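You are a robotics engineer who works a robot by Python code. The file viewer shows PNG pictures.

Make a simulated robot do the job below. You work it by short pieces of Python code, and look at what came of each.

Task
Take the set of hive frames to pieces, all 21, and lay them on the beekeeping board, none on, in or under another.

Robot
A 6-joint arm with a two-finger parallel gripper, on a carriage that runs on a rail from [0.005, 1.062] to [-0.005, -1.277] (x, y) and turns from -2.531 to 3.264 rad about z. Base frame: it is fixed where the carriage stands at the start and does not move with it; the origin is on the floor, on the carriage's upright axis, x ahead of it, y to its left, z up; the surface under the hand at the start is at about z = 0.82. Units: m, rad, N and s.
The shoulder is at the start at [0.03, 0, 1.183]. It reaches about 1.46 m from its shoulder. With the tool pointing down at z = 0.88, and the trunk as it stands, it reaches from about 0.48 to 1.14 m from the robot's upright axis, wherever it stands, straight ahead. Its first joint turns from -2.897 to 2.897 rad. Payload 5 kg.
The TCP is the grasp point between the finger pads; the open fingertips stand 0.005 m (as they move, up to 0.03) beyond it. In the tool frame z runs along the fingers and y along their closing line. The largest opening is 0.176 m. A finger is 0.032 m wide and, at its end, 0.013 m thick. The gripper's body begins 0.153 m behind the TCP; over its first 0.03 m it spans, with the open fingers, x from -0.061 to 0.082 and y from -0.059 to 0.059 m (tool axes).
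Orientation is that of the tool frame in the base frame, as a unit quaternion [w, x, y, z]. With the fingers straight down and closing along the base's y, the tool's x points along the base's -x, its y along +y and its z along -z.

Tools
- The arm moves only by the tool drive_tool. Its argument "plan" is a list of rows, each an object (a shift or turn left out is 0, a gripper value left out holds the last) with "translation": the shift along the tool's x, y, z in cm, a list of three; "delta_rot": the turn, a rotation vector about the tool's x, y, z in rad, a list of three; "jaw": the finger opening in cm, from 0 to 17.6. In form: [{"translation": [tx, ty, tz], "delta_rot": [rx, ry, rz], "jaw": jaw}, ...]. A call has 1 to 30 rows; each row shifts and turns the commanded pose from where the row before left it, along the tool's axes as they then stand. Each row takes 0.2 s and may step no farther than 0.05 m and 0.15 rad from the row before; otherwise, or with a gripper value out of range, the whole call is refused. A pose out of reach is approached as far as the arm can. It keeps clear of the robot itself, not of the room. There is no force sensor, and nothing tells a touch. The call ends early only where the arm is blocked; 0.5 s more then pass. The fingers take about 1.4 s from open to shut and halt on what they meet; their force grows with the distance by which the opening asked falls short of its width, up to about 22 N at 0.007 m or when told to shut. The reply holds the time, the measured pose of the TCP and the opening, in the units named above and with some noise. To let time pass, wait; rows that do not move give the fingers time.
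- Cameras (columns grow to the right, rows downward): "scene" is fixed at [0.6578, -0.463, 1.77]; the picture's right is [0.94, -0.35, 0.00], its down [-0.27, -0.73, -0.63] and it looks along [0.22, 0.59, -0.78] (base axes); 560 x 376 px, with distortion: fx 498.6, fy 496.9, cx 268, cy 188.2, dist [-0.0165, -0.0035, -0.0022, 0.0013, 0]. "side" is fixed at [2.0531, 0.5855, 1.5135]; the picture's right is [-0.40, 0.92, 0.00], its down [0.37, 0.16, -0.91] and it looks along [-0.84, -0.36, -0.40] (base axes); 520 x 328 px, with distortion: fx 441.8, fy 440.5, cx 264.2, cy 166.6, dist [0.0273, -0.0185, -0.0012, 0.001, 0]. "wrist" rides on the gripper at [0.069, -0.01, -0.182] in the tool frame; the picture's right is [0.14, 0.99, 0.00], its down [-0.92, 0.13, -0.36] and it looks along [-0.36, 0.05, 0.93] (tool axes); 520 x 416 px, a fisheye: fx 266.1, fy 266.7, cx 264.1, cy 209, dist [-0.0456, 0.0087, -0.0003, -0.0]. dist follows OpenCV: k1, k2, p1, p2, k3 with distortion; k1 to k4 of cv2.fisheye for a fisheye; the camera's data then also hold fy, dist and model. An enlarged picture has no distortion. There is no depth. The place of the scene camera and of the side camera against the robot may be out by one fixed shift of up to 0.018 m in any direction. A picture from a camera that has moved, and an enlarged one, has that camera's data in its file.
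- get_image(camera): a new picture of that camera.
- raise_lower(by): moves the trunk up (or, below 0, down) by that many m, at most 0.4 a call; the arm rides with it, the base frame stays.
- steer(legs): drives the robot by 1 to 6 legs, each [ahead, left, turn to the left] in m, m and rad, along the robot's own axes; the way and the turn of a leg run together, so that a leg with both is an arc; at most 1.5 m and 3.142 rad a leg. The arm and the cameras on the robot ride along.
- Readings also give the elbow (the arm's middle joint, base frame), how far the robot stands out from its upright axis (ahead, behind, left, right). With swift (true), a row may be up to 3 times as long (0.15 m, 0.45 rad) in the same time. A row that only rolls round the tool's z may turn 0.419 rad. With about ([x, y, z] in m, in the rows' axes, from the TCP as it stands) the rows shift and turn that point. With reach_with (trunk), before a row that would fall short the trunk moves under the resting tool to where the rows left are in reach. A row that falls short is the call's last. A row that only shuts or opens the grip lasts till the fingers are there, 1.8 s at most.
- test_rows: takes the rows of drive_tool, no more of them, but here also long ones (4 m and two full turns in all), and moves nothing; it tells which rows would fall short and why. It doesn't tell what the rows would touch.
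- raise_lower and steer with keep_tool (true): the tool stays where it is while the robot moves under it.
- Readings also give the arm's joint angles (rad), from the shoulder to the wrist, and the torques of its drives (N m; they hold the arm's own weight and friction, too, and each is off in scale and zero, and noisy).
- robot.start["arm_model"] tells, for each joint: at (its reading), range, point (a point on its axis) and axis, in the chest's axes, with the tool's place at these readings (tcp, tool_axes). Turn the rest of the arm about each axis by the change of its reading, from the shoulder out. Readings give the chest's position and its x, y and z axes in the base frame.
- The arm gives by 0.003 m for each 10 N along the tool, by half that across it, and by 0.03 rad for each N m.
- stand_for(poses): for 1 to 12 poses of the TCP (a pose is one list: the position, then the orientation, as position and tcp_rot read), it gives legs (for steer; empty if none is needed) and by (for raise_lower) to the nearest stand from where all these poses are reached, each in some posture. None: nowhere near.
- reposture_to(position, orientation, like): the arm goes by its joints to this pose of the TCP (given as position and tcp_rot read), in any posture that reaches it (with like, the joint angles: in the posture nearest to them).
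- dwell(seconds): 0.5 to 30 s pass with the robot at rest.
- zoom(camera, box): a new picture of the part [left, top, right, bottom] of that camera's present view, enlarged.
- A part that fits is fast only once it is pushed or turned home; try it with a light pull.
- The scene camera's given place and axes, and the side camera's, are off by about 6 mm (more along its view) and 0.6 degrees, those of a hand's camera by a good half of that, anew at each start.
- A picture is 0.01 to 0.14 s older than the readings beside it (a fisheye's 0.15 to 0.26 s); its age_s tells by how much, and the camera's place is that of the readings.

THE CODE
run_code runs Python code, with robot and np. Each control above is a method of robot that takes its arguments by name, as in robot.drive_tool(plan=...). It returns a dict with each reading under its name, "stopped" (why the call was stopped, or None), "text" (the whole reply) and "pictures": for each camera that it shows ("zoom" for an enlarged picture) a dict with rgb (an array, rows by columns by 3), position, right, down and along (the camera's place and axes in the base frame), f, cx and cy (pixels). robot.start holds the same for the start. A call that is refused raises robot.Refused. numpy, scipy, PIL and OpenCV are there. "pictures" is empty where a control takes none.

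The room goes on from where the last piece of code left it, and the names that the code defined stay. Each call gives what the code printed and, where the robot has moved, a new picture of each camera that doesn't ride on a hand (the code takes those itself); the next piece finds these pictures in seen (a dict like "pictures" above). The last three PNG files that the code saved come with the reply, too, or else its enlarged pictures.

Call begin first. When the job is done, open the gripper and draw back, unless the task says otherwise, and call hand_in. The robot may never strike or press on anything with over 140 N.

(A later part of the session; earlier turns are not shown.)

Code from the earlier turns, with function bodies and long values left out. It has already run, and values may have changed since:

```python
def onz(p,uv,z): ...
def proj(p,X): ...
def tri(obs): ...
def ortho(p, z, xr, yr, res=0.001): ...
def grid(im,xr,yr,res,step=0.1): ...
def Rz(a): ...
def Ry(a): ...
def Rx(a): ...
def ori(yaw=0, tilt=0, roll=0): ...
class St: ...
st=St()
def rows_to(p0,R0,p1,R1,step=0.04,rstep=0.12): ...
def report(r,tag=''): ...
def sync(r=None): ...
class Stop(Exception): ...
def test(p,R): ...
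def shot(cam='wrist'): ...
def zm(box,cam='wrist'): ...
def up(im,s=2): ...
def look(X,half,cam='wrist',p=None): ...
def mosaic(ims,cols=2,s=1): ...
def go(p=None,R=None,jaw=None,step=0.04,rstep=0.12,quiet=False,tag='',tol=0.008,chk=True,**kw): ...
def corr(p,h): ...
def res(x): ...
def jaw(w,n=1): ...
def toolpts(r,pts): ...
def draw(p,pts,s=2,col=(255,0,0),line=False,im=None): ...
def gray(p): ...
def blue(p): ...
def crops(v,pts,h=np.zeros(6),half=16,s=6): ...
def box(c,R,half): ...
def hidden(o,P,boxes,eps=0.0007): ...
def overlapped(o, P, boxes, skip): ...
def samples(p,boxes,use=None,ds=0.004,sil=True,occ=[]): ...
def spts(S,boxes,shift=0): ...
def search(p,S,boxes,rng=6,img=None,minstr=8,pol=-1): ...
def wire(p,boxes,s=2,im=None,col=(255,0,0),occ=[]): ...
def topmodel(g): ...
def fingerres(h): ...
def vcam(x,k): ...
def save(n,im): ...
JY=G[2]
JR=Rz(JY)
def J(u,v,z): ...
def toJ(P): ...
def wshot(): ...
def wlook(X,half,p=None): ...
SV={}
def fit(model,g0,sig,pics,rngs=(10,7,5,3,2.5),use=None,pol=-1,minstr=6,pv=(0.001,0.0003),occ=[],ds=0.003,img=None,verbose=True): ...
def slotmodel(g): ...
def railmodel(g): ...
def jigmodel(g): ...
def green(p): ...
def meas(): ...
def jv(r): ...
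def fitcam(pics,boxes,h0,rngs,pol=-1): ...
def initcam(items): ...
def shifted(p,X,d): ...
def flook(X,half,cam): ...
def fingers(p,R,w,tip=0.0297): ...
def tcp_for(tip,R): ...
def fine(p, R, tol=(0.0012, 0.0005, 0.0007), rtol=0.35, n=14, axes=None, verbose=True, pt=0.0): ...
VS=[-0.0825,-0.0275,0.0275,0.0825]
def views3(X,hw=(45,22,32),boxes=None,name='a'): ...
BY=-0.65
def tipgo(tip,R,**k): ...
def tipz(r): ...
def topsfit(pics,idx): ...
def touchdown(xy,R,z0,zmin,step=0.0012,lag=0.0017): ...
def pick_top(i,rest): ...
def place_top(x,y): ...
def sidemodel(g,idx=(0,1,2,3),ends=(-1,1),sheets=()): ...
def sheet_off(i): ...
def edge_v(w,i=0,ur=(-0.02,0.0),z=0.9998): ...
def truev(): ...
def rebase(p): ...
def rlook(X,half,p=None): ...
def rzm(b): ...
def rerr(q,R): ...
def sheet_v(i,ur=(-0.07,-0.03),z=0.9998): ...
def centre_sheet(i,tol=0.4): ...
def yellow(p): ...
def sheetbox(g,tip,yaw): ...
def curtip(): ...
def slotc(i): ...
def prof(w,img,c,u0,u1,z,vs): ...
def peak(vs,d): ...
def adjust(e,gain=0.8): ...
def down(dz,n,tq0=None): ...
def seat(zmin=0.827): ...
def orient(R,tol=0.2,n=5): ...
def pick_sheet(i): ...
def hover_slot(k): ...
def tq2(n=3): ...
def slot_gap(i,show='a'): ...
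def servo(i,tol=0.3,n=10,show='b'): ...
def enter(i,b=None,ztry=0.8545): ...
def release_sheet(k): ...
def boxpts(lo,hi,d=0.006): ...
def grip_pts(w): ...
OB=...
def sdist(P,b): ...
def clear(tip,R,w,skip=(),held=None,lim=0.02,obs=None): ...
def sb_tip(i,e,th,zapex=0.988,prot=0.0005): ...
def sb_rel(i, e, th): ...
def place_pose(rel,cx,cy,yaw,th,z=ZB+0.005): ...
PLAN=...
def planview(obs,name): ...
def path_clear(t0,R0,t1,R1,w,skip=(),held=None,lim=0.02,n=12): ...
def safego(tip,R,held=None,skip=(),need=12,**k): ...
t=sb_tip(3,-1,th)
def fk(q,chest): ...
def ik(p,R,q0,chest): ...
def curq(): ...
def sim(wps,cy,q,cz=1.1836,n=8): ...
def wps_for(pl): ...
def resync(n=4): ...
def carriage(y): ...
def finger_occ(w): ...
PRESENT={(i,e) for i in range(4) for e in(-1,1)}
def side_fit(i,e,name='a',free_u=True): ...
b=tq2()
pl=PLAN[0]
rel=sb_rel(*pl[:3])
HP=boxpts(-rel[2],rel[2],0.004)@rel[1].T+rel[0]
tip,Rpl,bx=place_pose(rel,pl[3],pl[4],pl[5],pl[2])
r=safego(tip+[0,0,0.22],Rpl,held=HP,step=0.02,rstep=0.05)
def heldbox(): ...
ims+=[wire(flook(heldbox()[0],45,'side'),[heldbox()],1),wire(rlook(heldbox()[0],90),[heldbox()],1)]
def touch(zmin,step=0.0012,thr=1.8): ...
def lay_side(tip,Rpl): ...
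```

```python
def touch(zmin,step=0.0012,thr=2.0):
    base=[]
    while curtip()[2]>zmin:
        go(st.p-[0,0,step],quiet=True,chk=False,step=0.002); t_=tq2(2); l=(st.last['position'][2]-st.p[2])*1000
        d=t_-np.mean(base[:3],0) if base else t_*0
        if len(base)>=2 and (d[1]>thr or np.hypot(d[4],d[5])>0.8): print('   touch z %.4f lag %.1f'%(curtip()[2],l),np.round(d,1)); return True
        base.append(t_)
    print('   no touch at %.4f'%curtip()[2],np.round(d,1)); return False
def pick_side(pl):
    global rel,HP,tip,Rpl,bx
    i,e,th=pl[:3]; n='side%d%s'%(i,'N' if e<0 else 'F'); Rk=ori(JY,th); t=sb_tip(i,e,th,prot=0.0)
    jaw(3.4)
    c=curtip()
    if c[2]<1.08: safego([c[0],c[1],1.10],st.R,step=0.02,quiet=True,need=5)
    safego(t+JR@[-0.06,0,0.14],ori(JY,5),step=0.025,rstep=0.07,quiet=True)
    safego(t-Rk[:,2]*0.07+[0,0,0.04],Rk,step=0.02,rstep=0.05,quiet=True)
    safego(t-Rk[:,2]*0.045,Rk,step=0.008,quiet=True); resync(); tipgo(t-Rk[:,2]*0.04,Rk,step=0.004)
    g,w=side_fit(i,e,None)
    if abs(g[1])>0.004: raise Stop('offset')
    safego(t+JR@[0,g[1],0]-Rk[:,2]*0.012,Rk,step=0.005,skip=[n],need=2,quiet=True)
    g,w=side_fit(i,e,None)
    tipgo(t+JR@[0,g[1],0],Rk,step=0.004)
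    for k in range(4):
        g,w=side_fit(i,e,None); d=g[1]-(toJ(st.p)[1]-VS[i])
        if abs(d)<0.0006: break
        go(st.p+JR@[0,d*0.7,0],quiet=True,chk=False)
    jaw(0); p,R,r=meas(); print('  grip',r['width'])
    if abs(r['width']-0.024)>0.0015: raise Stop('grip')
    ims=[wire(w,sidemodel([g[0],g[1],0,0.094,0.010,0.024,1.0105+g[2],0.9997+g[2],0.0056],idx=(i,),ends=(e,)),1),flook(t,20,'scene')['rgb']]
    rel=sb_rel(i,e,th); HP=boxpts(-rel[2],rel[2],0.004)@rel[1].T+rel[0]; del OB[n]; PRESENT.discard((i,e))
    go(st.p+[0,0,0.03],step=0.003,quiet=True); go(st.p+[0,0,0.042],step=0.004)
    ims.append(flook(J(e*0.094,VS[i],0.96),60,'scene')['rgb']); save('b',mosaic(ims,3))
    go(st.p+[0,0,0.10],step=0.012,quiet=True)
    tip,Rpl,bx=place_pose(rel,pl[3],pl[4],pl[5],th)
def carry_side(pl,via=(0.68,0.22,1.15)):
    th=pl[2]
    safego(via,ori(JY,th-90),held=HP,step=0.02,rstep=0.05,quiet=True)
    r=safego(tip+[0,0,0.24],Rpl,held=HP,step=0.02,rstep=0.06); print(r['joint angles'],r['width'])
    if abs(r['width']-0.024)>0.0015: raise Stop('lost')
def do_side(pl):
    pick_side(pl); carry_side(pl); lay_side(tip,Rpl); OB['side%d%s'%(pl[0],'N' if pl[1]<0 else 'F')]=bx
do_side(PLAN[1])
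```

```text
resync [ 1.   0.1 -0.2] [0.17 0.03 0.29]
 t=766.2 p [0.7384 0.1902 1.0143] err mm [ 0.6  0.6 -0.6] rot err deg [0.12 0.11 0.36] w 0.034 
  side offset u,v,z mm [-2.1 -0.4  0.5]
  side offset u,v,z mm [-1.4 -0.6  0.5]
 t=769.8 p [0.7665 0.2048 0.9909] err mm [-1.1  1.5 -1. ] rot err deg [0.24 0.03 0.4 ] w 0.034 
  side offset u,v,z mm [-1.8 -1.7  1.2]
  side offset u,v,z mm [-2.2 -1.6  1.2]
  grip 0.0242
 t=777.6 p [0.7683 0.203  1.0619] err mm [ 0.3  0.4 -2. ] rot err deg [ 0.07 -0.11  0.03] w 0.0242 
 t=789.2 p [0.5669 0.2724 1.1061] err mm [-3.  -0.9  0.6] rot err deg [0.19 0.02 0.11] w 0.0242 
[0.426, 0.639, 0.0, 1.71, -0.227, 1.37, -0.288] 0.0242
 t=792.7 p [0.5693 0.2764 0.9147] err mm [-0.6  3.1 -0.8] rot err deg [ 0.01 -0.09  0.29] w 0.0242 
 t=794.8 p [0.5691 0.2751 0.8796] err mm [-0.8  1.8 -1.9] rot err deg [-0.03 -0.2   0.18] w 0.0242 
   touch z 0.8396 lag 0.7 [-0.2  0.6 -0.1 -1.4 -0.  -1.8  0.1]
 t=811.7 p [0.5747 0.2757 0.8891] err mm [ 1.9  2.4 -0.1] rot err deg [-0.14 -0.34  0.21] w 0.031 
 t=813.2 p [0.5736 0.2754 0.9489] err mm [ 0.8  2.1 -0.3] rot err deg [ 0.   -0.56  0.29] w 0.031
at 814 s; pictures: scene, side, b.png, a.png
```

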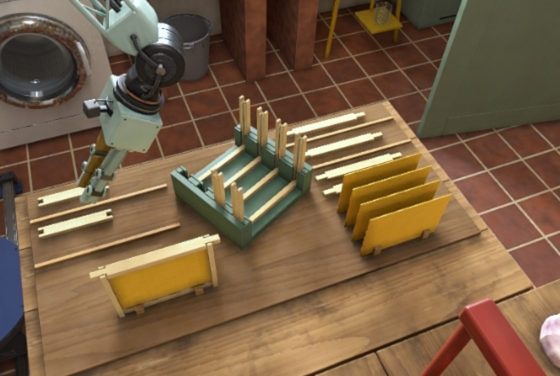

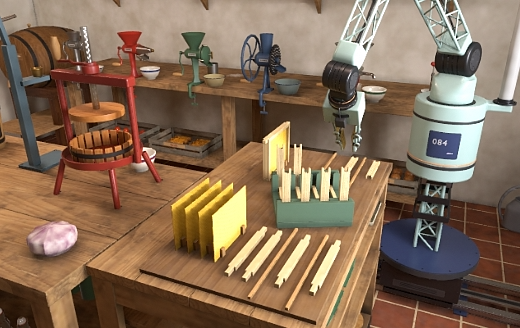

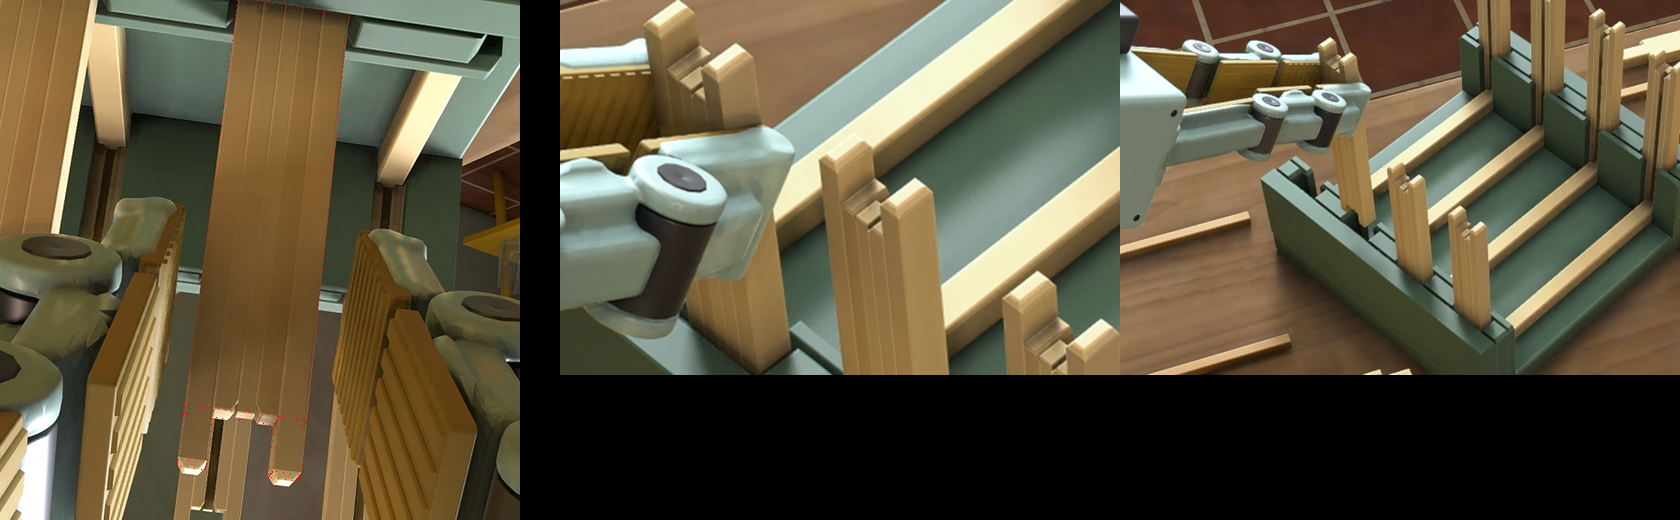

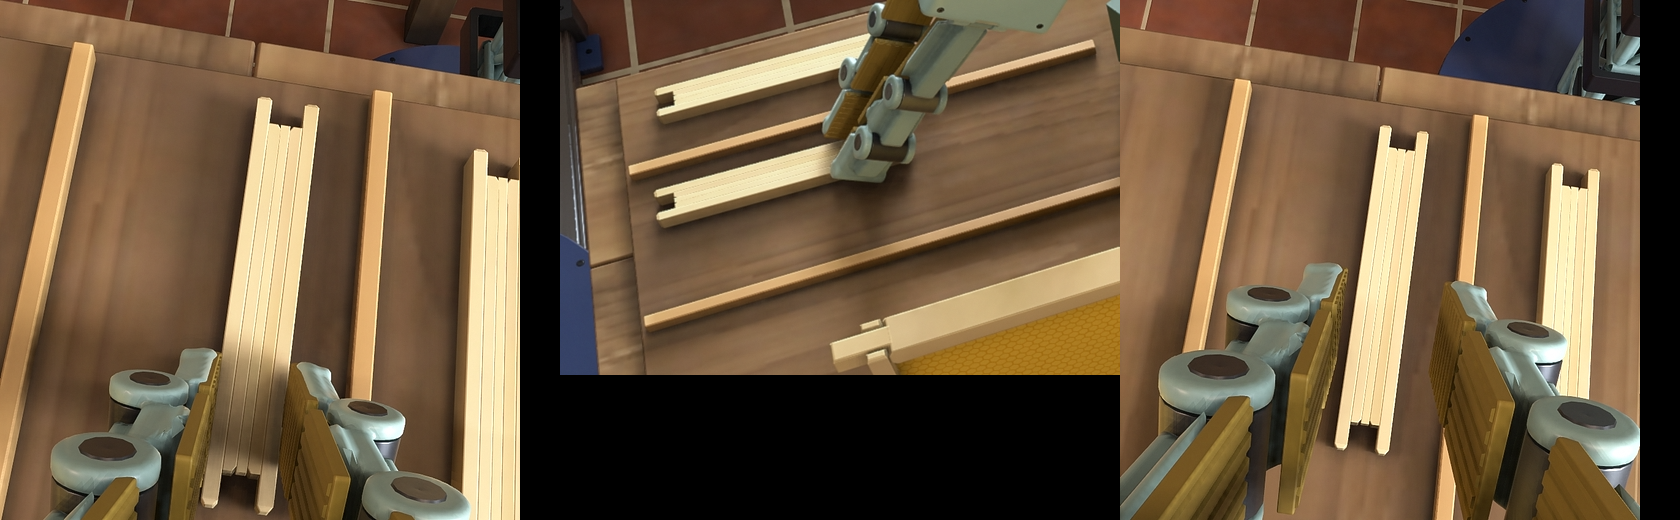

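```python
PLAN[2]=(1,-1,49,0.583,0.2355,BY)
do_side(PLAN[2])
```

```text
resync [-0.5  1.9 -1.1] [ 0.24 -0.19  0.02]
 t=830.8 p [0.7657 0.1417 1.022 ] err mm [1.2 0.3 0.3] rot err deg [ 0.25 -0.18  0.09] w 0.0342 
  side offset u,v,z mm [-0.6 -0.3  0.3]
  side offset u,v,z mm [-1.1  0.  -0.2]
 t=834.4 p [0.7928 0.1551 0.996 ] err mm [1.1 0.6 0.6] rot err deg [ 0.25 -0.18  0.09] w 0.0342 
  side offset u,v,z mm [-2.  -0.1 -0.3]
  grip 0.0242
 t=841.5 p [0.7912 0.1542 1.0686] err mm [-0.5 -0.3  1.2] rot err deg [ 0.15 -0.2   0.04] w 0.0242 
 t=852.9 p [0.6495 0.2366 1.1051] err mm [1.1 1.8 0.2] rot err deg [ 0.44 -0.25 -0.13] w 0.0242 
[0.417, 0.806, 0.0, 1.396, -0.244, 1.611, -0.314] 0.0242
 t=856.6 p [0.6497 0.2357 0.917 ] err mm [1.3 0.9 2.1] rot err deg [ 0.38 -0.14  0.02] w 0.0242 
 t=858.6 p [0.6478 0.2366 0.8809] err mm [-0.6  1.8 -0. ] rot err deg [ 0.38 -0.14  0.02] w 0.0242 
   touch z 0.8409 lag -0.1 [-0.2  3.3 -0.5  0.6  0.4 -2.4 -0.1]
 t=875.2 p [0.6523 0.236  0.8893] err mm [0.6 1.3 1. ] rot err deg [ 0.23 -0.4  -0.05] w 0.0311 
 t=876.8 p [0.6503 0.2371 0.9481] err mm [-1.4  2.4 -0.2] rot err deg [ 0.23 -0.4  -0.05] w 0.0311
at 877 s; pictures: scene, side, b.png, a.png
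```

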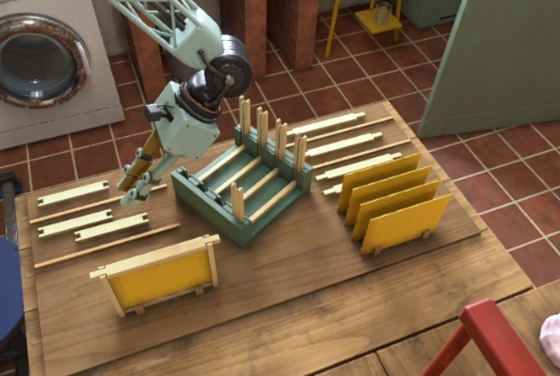

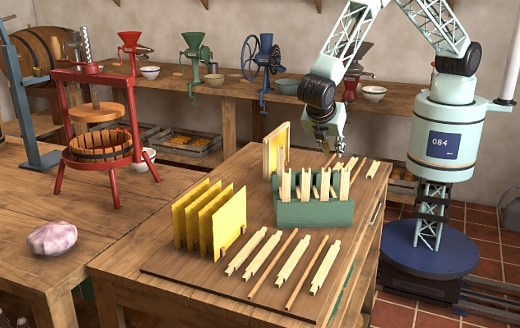

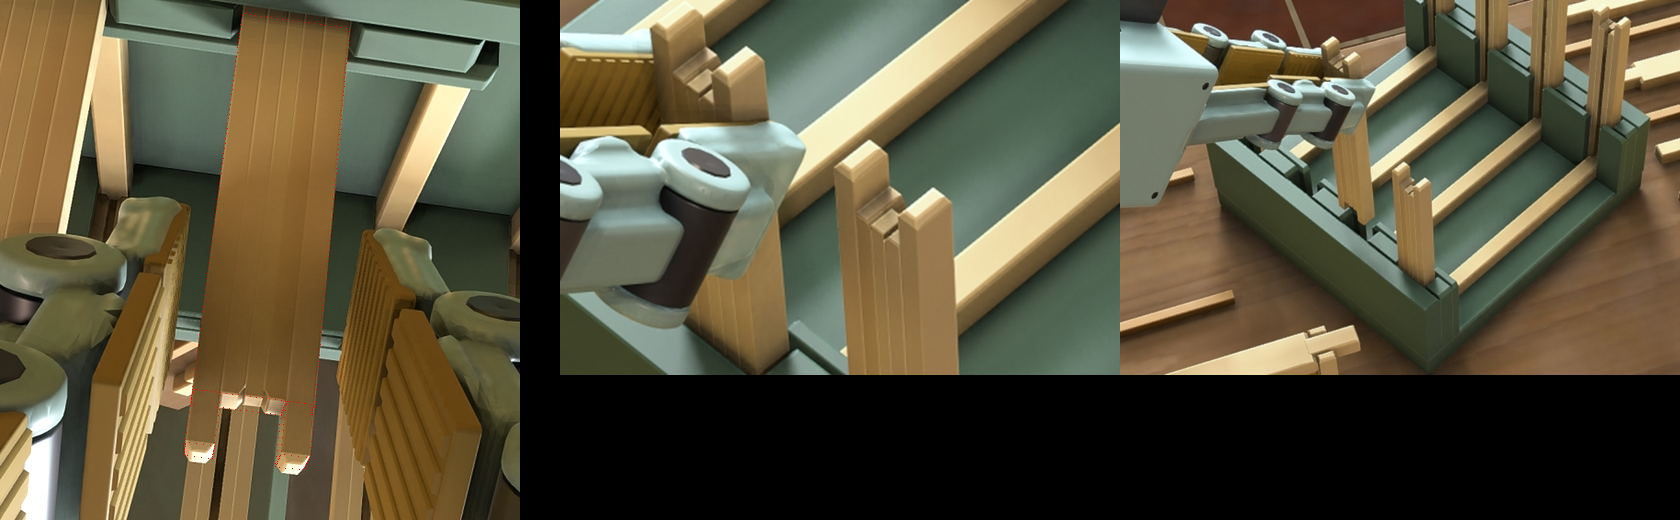

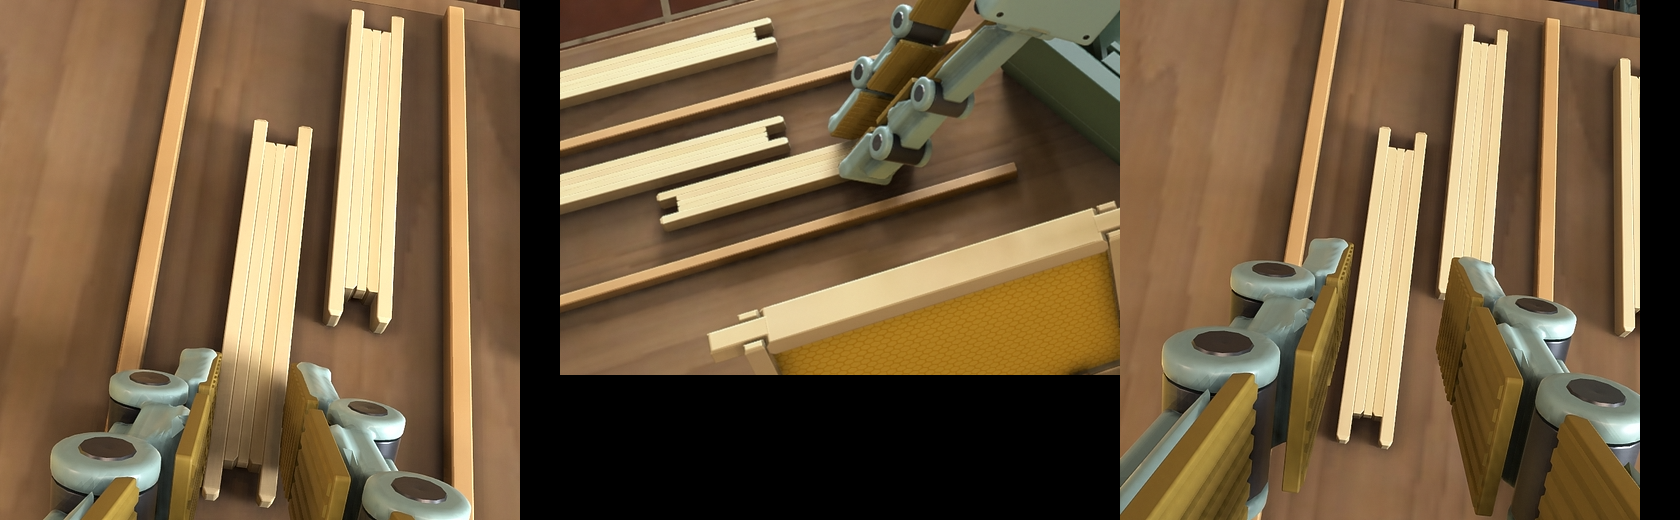

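```python
SB=[OB[k] for k in('sample','sampletop','cleat1','cleat2')]
save('a',mosaic([wire(flook([0.657,0.03,0.91],70,'scene'),SB,1.5),wire(flook([0.657,0.03,0.91],40,'side'),SB,1.5),wire(SV['i0'],SB,1.5),wire(SV['h2'],SB,1.5)]))
```

```text
at 877 s; pictures: a.png
```

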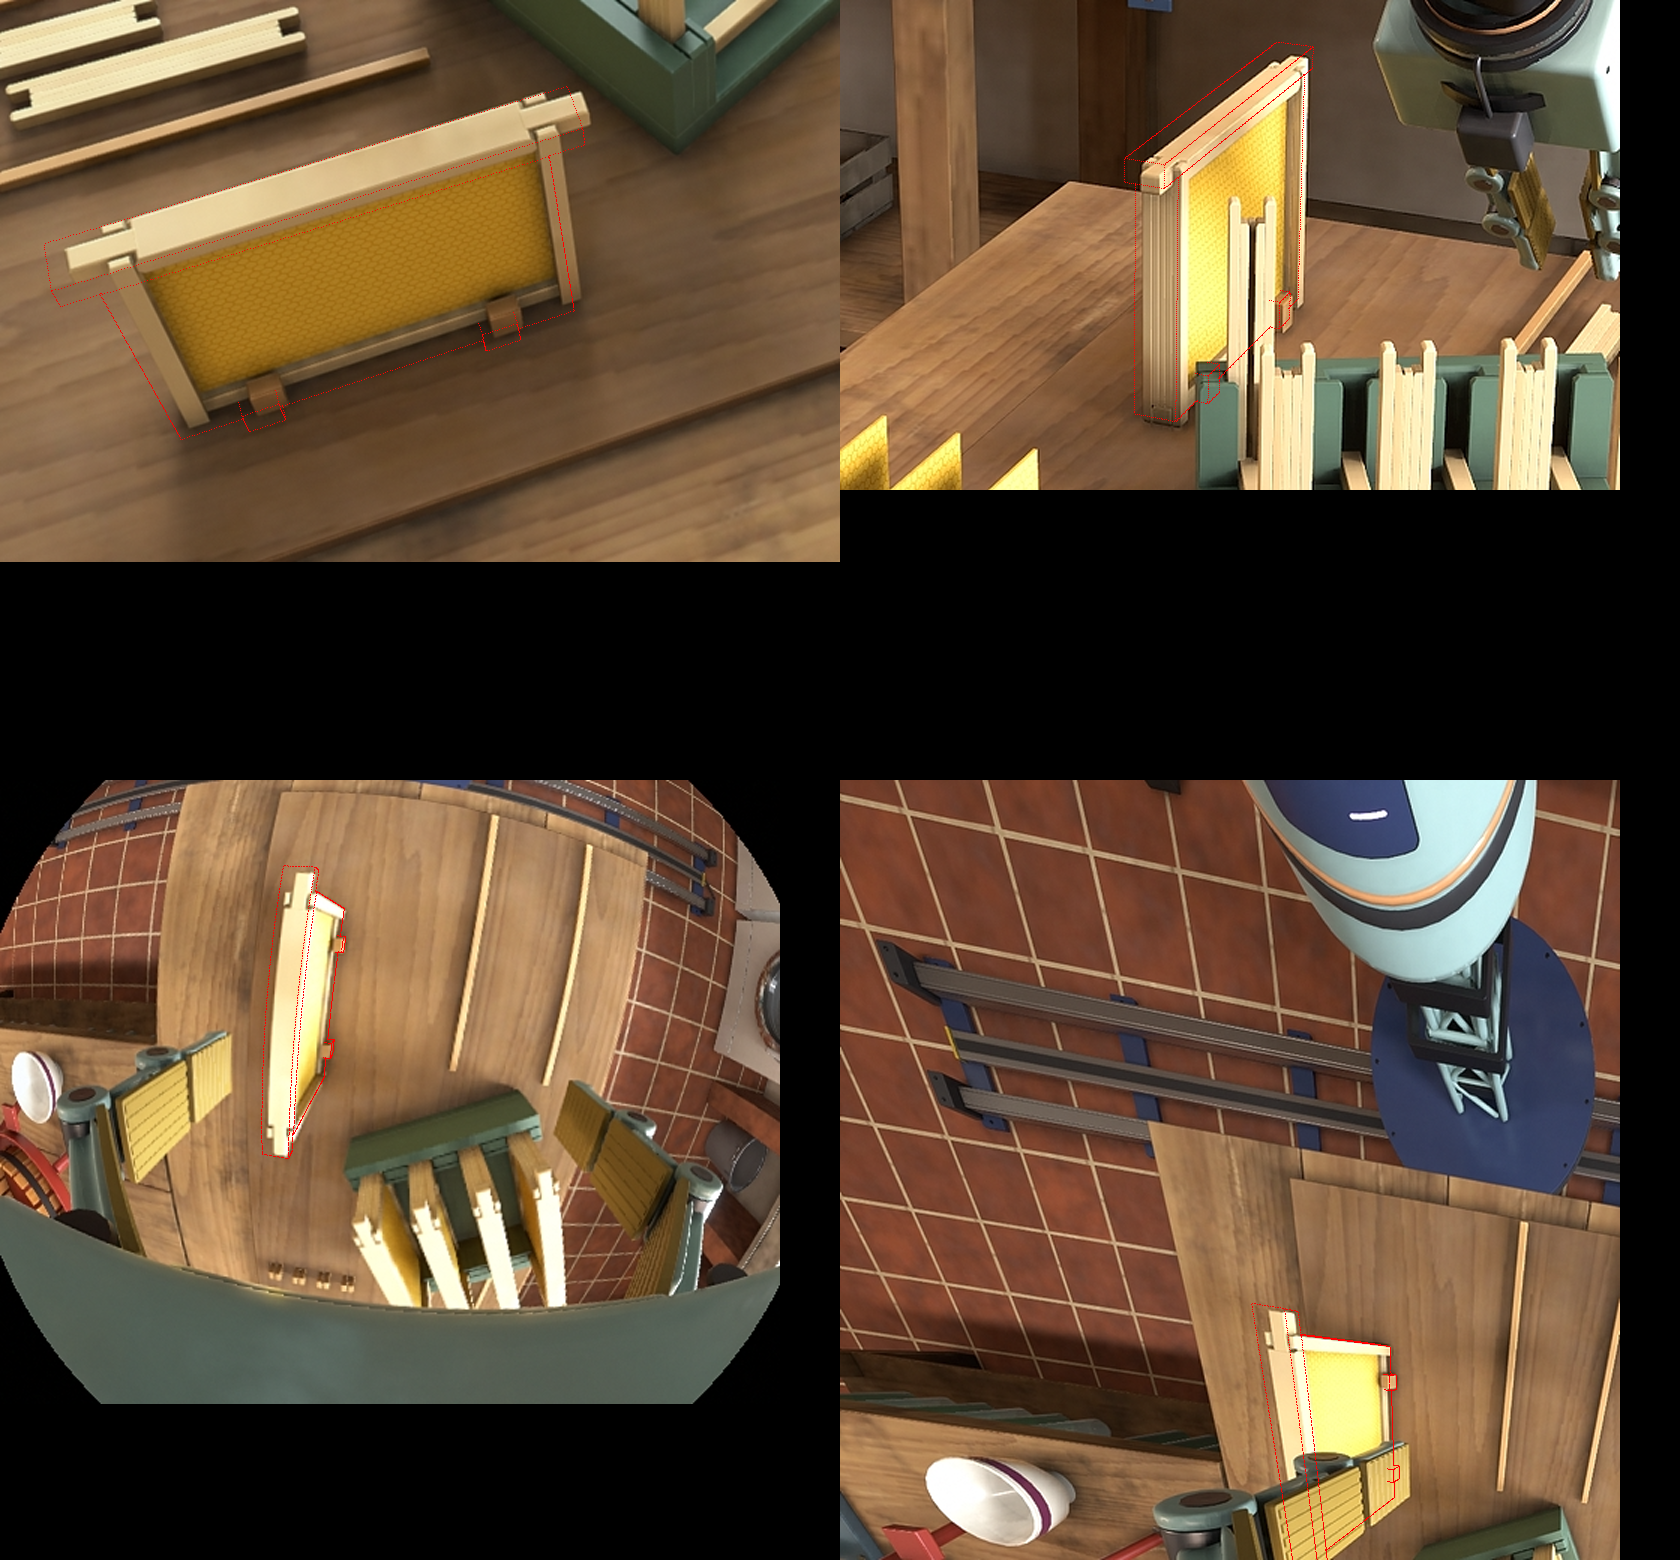

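```python
for k in('sample','sampletop','cleat1','cleat2'): OB[k]=(OB[k][0]+[0.0025,0.0025,0],OB[k][1],OB[k][2])
PLAN[3]=(0,-1,48,0.510,0.153,BY)
do_side(PLAN[3])
```

```text
resync [0.  0.9 0.7] [ 0.15 -0.17  0.17]
 t=894.8 p [0.7882 0.0917 1.023 ] err mm [-0.7 -0.4  0.3] rot err deg [ 0.04 -0.07  0.15] w 0.0338 
  side offset u,v,z mm [-0.9  0.1 -0.6]
  side offset u,v,z mm [-1.5 -0.4  0.5]
 t=898.5 p [0.8161 0.1051 0.9945] err mm [ 0.3  0.5 -1.5] rot err deg [ 0.04 -0.07  0.15] w 0.0338 
  side offset u,v,z mm [-0.5 -0.7  0.8]
  grip 0.0242
 t=905.2 p [0.8145 0.1062 1.0663] err mm [-1.3  1.6 -1.7] rot err deg [ 0.14 -0.05  0.2 ] w 0.0242 
 t=916.7 p [0.5765 0.1547 1.1051] err mm [0.5 2.4 0.3] rot err deg [ 0.09 -0.53  0.25] w 0.0242 
[0.532, 0.773, 0.0, 1.482, -0.325, 1.546, -0.387] 0.0242
 t=920.2 p [0.5749 0.1526 0.9135] err mm [-1.1  0.3 -1.3] rot err deg [ 0.2  -0.42  0.21] w 0.0242 
 t=922.5 p [0.5773 0.1536 0.8789] err mm [ 1.3  1.3 -1.9] rot err deg [ 0.13 -0.42  0.35] w 0.0242 
   touch z 0.8423 lag 0.1 [ 0.2  1.2 -0.   0.2  0.3 -1.6  0. ]
 t=937.2 p [0.5782 0.1533 0.8877] err mm [-1.1  1.1 -1.6] rot err deg [ 0.19 -0.53  0.21] w 0.0311 
 t=938.8 p [0.5799 0.152  0.9477] err mm [ 0.6 -0.2 -1.6] rot err deg [ 0.19 -0.53  0.21] w 0.0307
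at 939 s; pictures: scene, side, b.png, a.png
```

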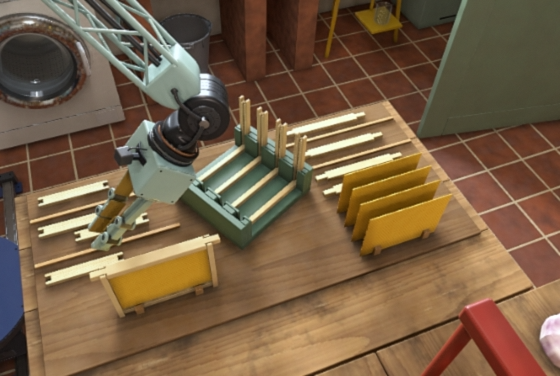

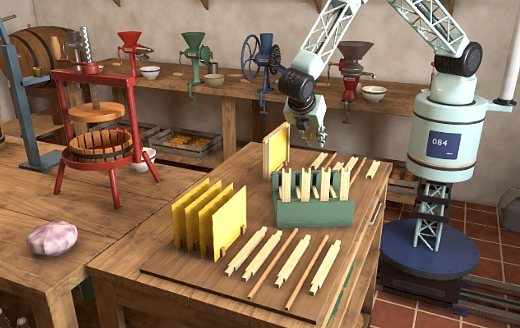

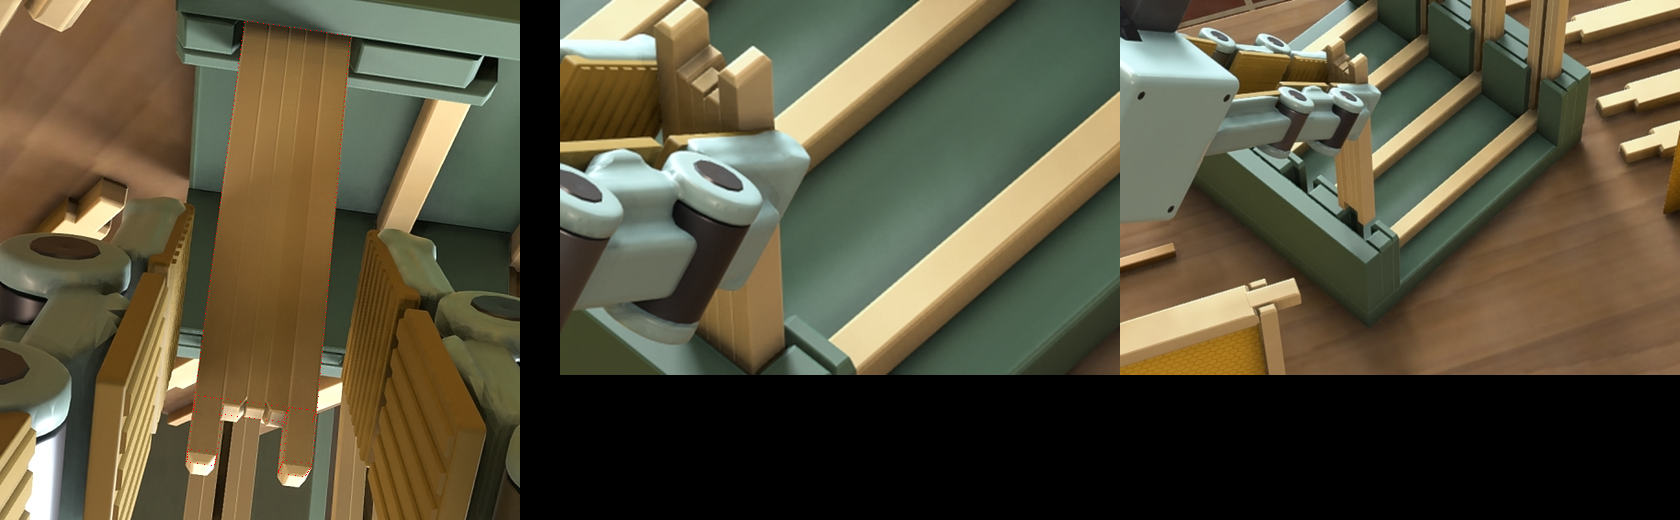

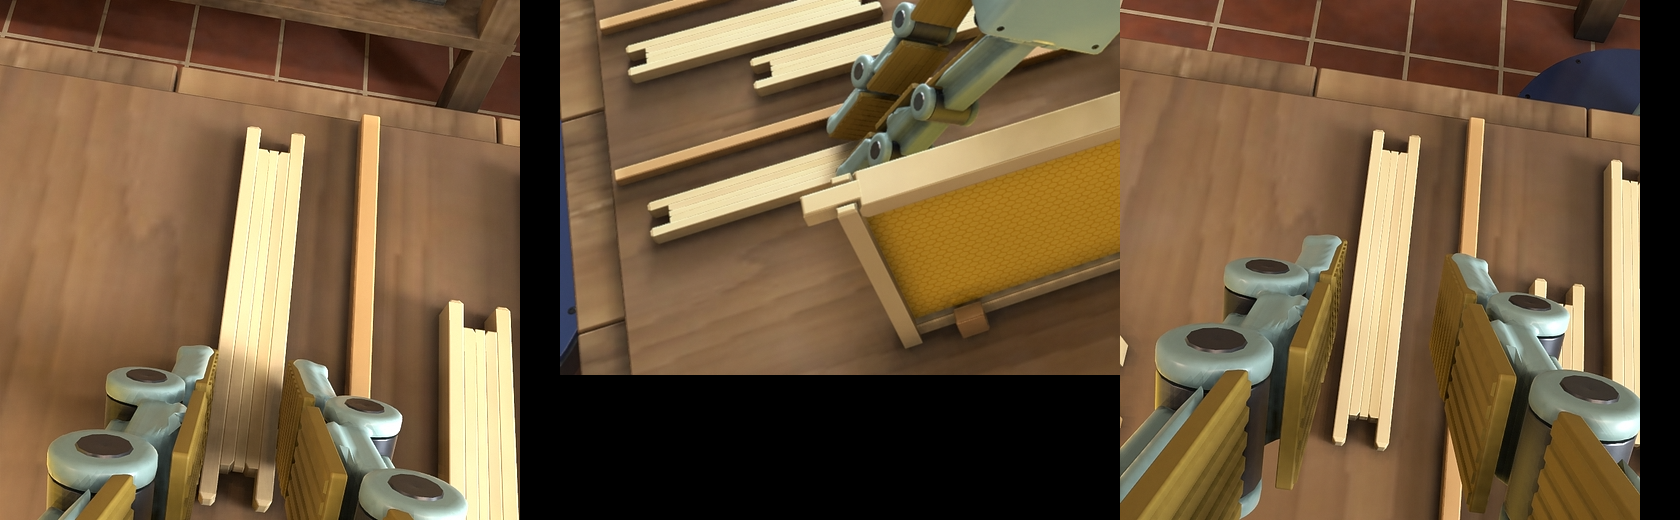

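```python
safego([0.60,0.2,1.12],st.R,step=0.02,need=5)
safego([0.75,0.25,1.15],ori(10,0),step=0.02,rstep=0.06)
carriage(0.42)
PLAN[4:]=[(0,1,55,0.640,0.112,6),(1,1,55,0.745,-0.020,-4),(2,1,55,0.437,0.038,-90+BY),(3,1,55,0.495,0.038,-90+BY)]
obs=dict(OB)
for pl in PLAN[4:]:
    i,e,th,cx,cy,yaw=pl
    n='side%d%s'%(i,'N' if e<0 else 'F'); rel_=sb_rel(i,e,th)
    print(n,'pick',clear(sb_tip(i,e,th),ori(JY,th),0.034,skip=[n],obs=obs,lim=0.03))
    tp,R,b_=place_pose(rel_,cx,cy,yaw,th); del obs[n]
    hp=boxpts(-rel_[2],rel_[2],0.004)@rel_[1].T+rel_[0]
    for dz in(0,0.08,0.15): print('   place',dz,clear(tp+[0,0,dz],R,0.031,obs=obs,skip=['table','board'],lim=0.025,held=hp))
    obs[n]=b_
    m,s_,err,Q=sim(wps_for(pl),0.42,np.array([0,0.5,1.8,0,0.7,-0.4])); print('   margins',np.round(m,2),err)
planview(obs,'a')
```

```text
t=941.9 p [0.6187 0.1989 1.1421] err mm [-1.2 -0.9  0. ] rot err deg [ 0.09 -0.53  0.25] w 0.0311 
 t=945.0 p [0.7476 0.2523 1.178 ] err mm [-2.4  2.3 -1.7] rot err deg [0.  0.  0.1] w 0.0311 
[0.0033, 0.4275, 0.019] None [0.7492, 0.2518, 1.1804]
  resync [ 0.2 -0.7 -0.6] [-0.  0. -0.]
side0F pick [(6, 'fingers', 'side1F'), (13, 'tips', 'side1F')]
   place 0 [(18, 'fingers', 'sample'), (21, 'held', 'side0N'), (22, 'fingers', 'sampletop'), (24, 'body', 'sampletop')]
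   place 0.08 [(23, 'fingers', 'sampletop')]
   place 0.15 []
   margins [2.35 1.03 0.73 1.05 0.46 0.48] 7.306762183509007e-16
side1F pick [(6, 'fingers', 'side2F'), (13, 'tips', 'side2F')]
   place 0 [(18, 'held', 'cleat2'), (22, 'held', 'sample'), (23, 'tips', 'sample')]
   place 0.08 [(22, 'held', 'sample'), (23, 'tips', 'sample')]
   place 0.15 [(14, 'tips', 'sampletop'), (22, 'fingers', 'sampletop'), (22, 'held', 'sample'), (23, 'held', 'sampletop')]
   margins [2.39 0.78 0.62 0.92 0.06 0.36] 6.12480018939003e-16
side2F pick [(6, 'fingers', 'side3F'), (13, 'tips', 'side3F')]
   place 0 [(23, 'held', 'side0N')]
   place 0.08 []
   place 0.15 []
   margins [1.86 1.17 0.52 0.8  0.44 0.26] 1.0568241204719295e-15
side3F pick []
   place 0 [(10, 'fingers', 'side2F'), (17, 'tips', 'side2F'), (22, 'held', 'side0N')]
   place 0.08 []
   place 0.15 []
   margins [1.92 1.14 0.43 0.68 0.42 0.16] 1.6864128342434648e-15
at 955 s; pictures: scene, side, a.png
```

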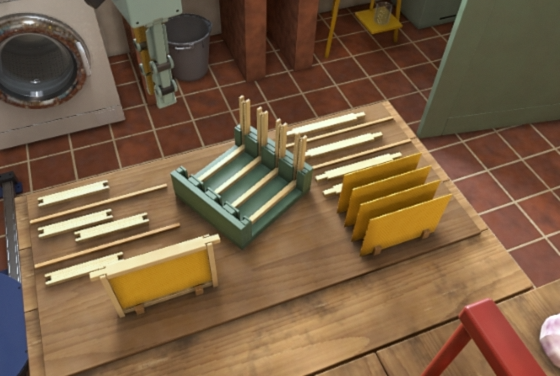

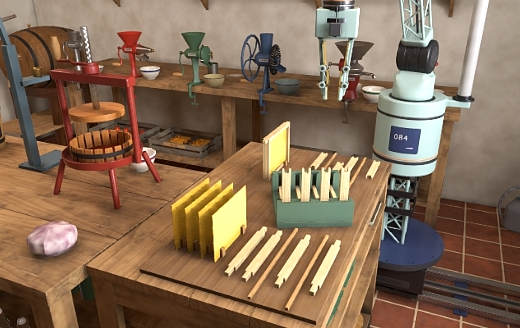

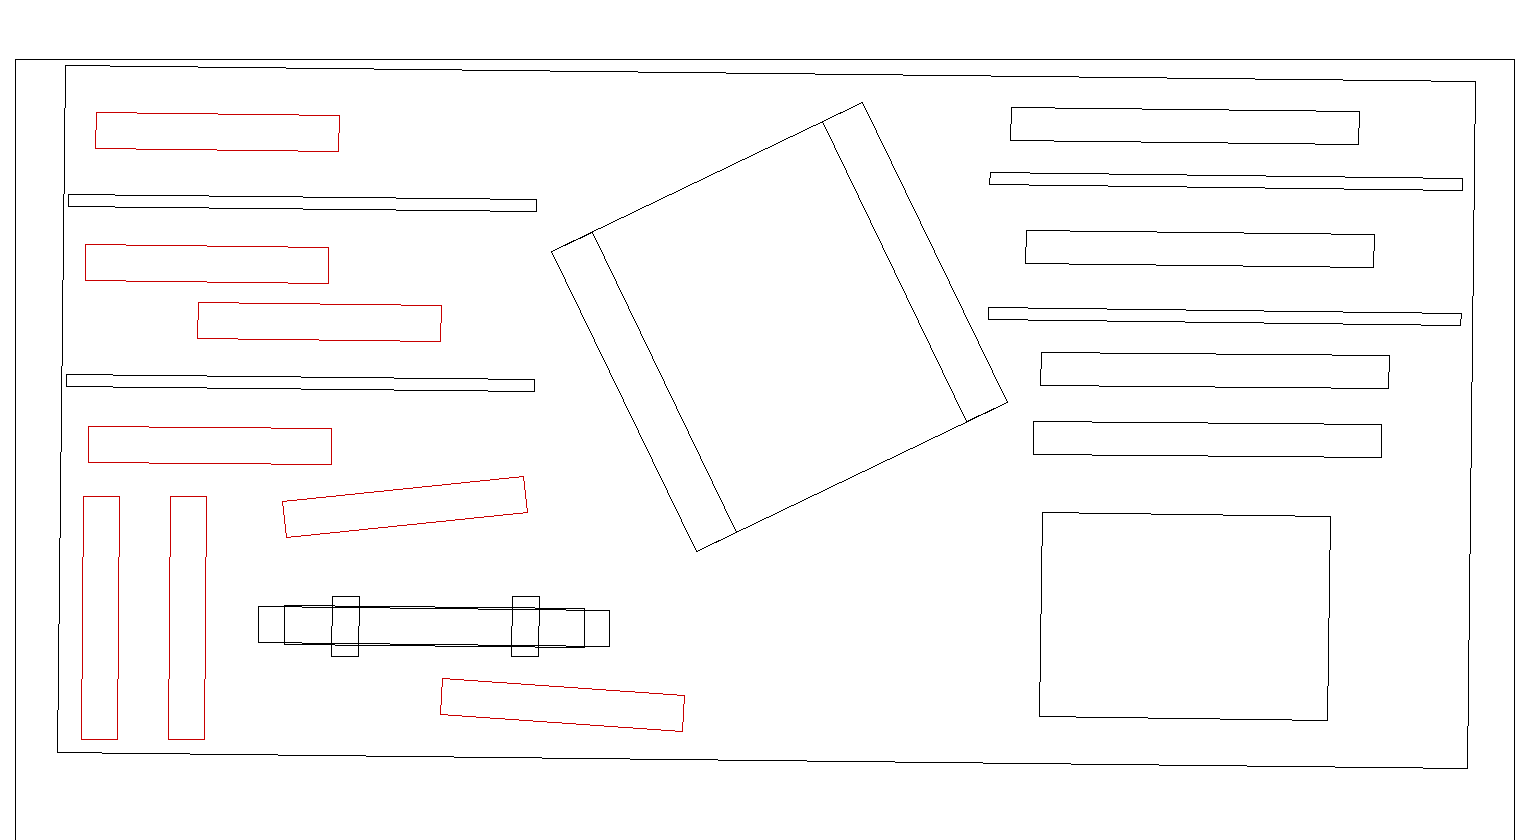

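```python
do_side(PLAN[4])
```

```text
resync [-0.8  0.5 -0.4] [ 0.07  0.02 -0.07]
 t=969.0 p [0.9552 0.1726 1.0133] err mm [ 0.3  0.7 -1.6] rot err deg [0.14 0.06 0.07] w 0.034 
  side offset u,v,z mm [1.4 0.5 1.4]
  side offset u,v,z mm [0.6 1.2 1.1]
 t=972.9 p [0.9851 0.188  0.9912] err mm [ 1.2  0.8 -0.7] rot err deg [ 0.17 -0.09  0.08] w 0.034 
  side offset u,v,z mm [-0.2  0.4  1.1]
  side offset u,v,z mm [1.  1.4 1.8]
  side offset u,v,z mm [0.6 0.9 0.9]
  grip 0.0241
 t=981.4 p [0.9855 0.1871 1.0651] err mm [ 1.5 -0.   1.2] rot err deg [ 0.09  0.05 -0.08] w 0.0241 
 t=993.0 p [0.7007 0.1189 1.1051] err mm [-0.9  0.4 -0.4] rot err deg [ 0.6  -0.13  0.06] w 0.0241 
[0.342, 0.789, 0.0, 1.388, -0.234, 1.532, -0.354] 0.0241
 t=996.5 p [0.7021 0.1193 0.9155] err mm [ 0.5  0.8 -0. ] rot err deg [ 0.19 -0.01  0.31] w 0.0241 
 t=998.7 p [0.7025 0.1187 0.8797] err mm [ 0.9  0.2 -1.8] rot err deg [ 0.3  -0.15  0.28] w 0.0241 
   touch z 0.8408 lag 1.5 [-1.1  4.   0.3  0.1  0.4 -2.3 -0. ]
 t=1013.6 p [0.7054 0.1171 0.8892] err mm [ 1.  -1.7 -1.2] rot err deg [ 0.28 -0.26  0.17] w 0.0308 
 t=1015.2 p [0.7045 0.1189 0.9491] err mm [ 0.1  0.1 -1.3] rot err deg [ 0.13 -0.37  0.46] w 0.0308
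at 1016 s; pictures: scene, side, b.png, a.png
```

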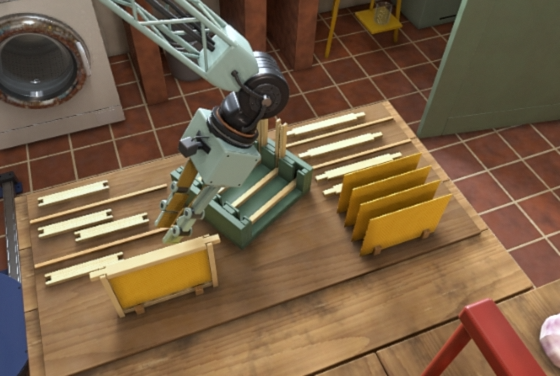

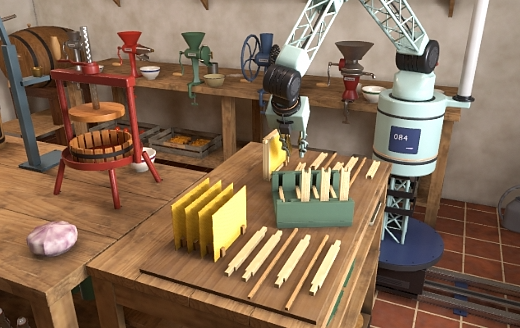

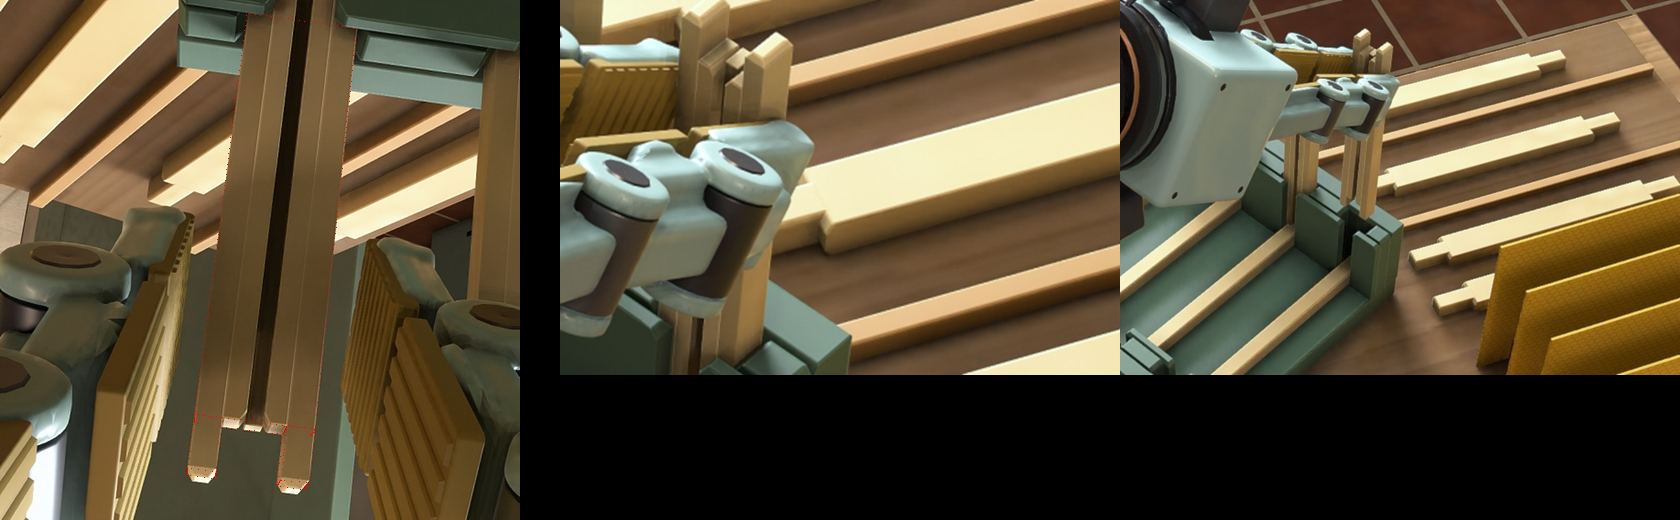

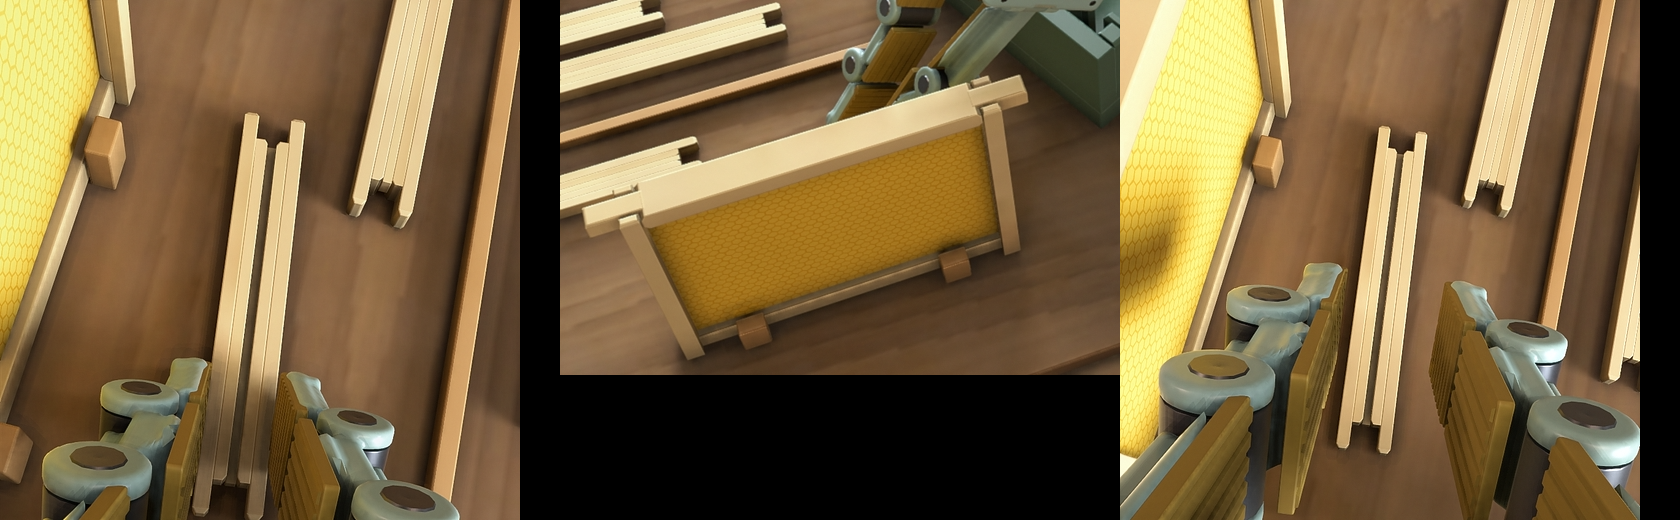

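```python
pl=PLAN[5]
pick_side(pl)
safego((0.70,0.18,1.15),ori(JY,pl[2]-90),held=HP,step=0.02,rstep=0.05,quiet=True)
print(test(tcp_for(tip+[0,-0.01,0.20],Rpl),Rpl))
r=safego(tip+[0,-0.01,0.20],Rpl,held=HP,step=0.02,rstep=0.06); print(r['joint angles'],r['width'])
r=safego(tip+[0,-0.008,0.10],Rpl,held=HP,step=0.01); print(r['joint angles'],r['width'])
lay_side(tip,Rpl); OB['side1F']=bx
```

```text
resync [ 1.4 -0.6  0. ] [ 0.34 -0.14  0.1 ]
 t=1033.0 p [0.9295 0.2234 1.0134] err mm [-1.6  1.9 -1.5] rot err deg [ 0.39 -0.14  0.17] w 0.034 
  side offset u,v,z mm [ 1.3 -0.5  1.3]
  side offset u,v,z mm [0.7 0.6 0.7]
 t=1036.6 p [0.9602 0.2365 0.9894] err mm [-0.2  0.3 -2.5] rot err deg [ 0.32 -0.06  0.28] w 0.034 
  side offset u,v,z mm [-0.2  0.9  0.5]
  grip 0.024
 t=1043.0 p [0.9595 0.2378 1.0639] err mm [-0.9  1.6 -0. ] rot err deg [ 0.29 -0.17  0.12] w 0.024 
every row is in reach
 t=1056.0 p [ 0.8098 -0.0334  1.0639] err mm [ 3.   0.9 -1.6] rot err deg [ 0.03 -0.05 -0.1 ] w 0.024 
[0.473, 1.145, 0.0, 0.679, -0.225, 1.887, -0.391] 0.024
 t=1058.7 p [ 0.8081 -0.0318  0.9633] err mm [ 1.3  0.5 -2.2] rot err deg [ 0.21 -0.06  0.09] w 0.024 
[0.471, 1.206, 0.0, 0.754, -0.218, 1.752, -0.365] 0.024
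 t=1060.1 p [ 0.8079 -0.0247  0.9114] err mm [ 1.1 -0.4 -4.1] rot err deg [ 0.17 -0.06  0.34] w 0.024 
 t=1062.3 p [ 0.8085 -0.0247  0.8791] err mm [ 1.7 -0.4 -2.4] rot err deg [ 0.28 -0.06  0.31] w 0.024 
   touch z 0.8432 lag -1.6 [-0.3  1.6 -0.3  1.2  0.2 -0.9 -0. ]
 t=1074.4 p [ 0.8102 -0.025   0.8896] err mm [ 0.6 -0.5 -3.2] rot err deg [ 0.31 -0.21  0.06] w 0.031 
 t=1076.0 p [ 0.8113 -0.0243  0.9502] err mm [ 1.7  0.2 -2.6] rot err deg [ 0.2  -0.31  0.09] w 0.031
at 1076 s; pictures: scene, side, b.png, a.png
```

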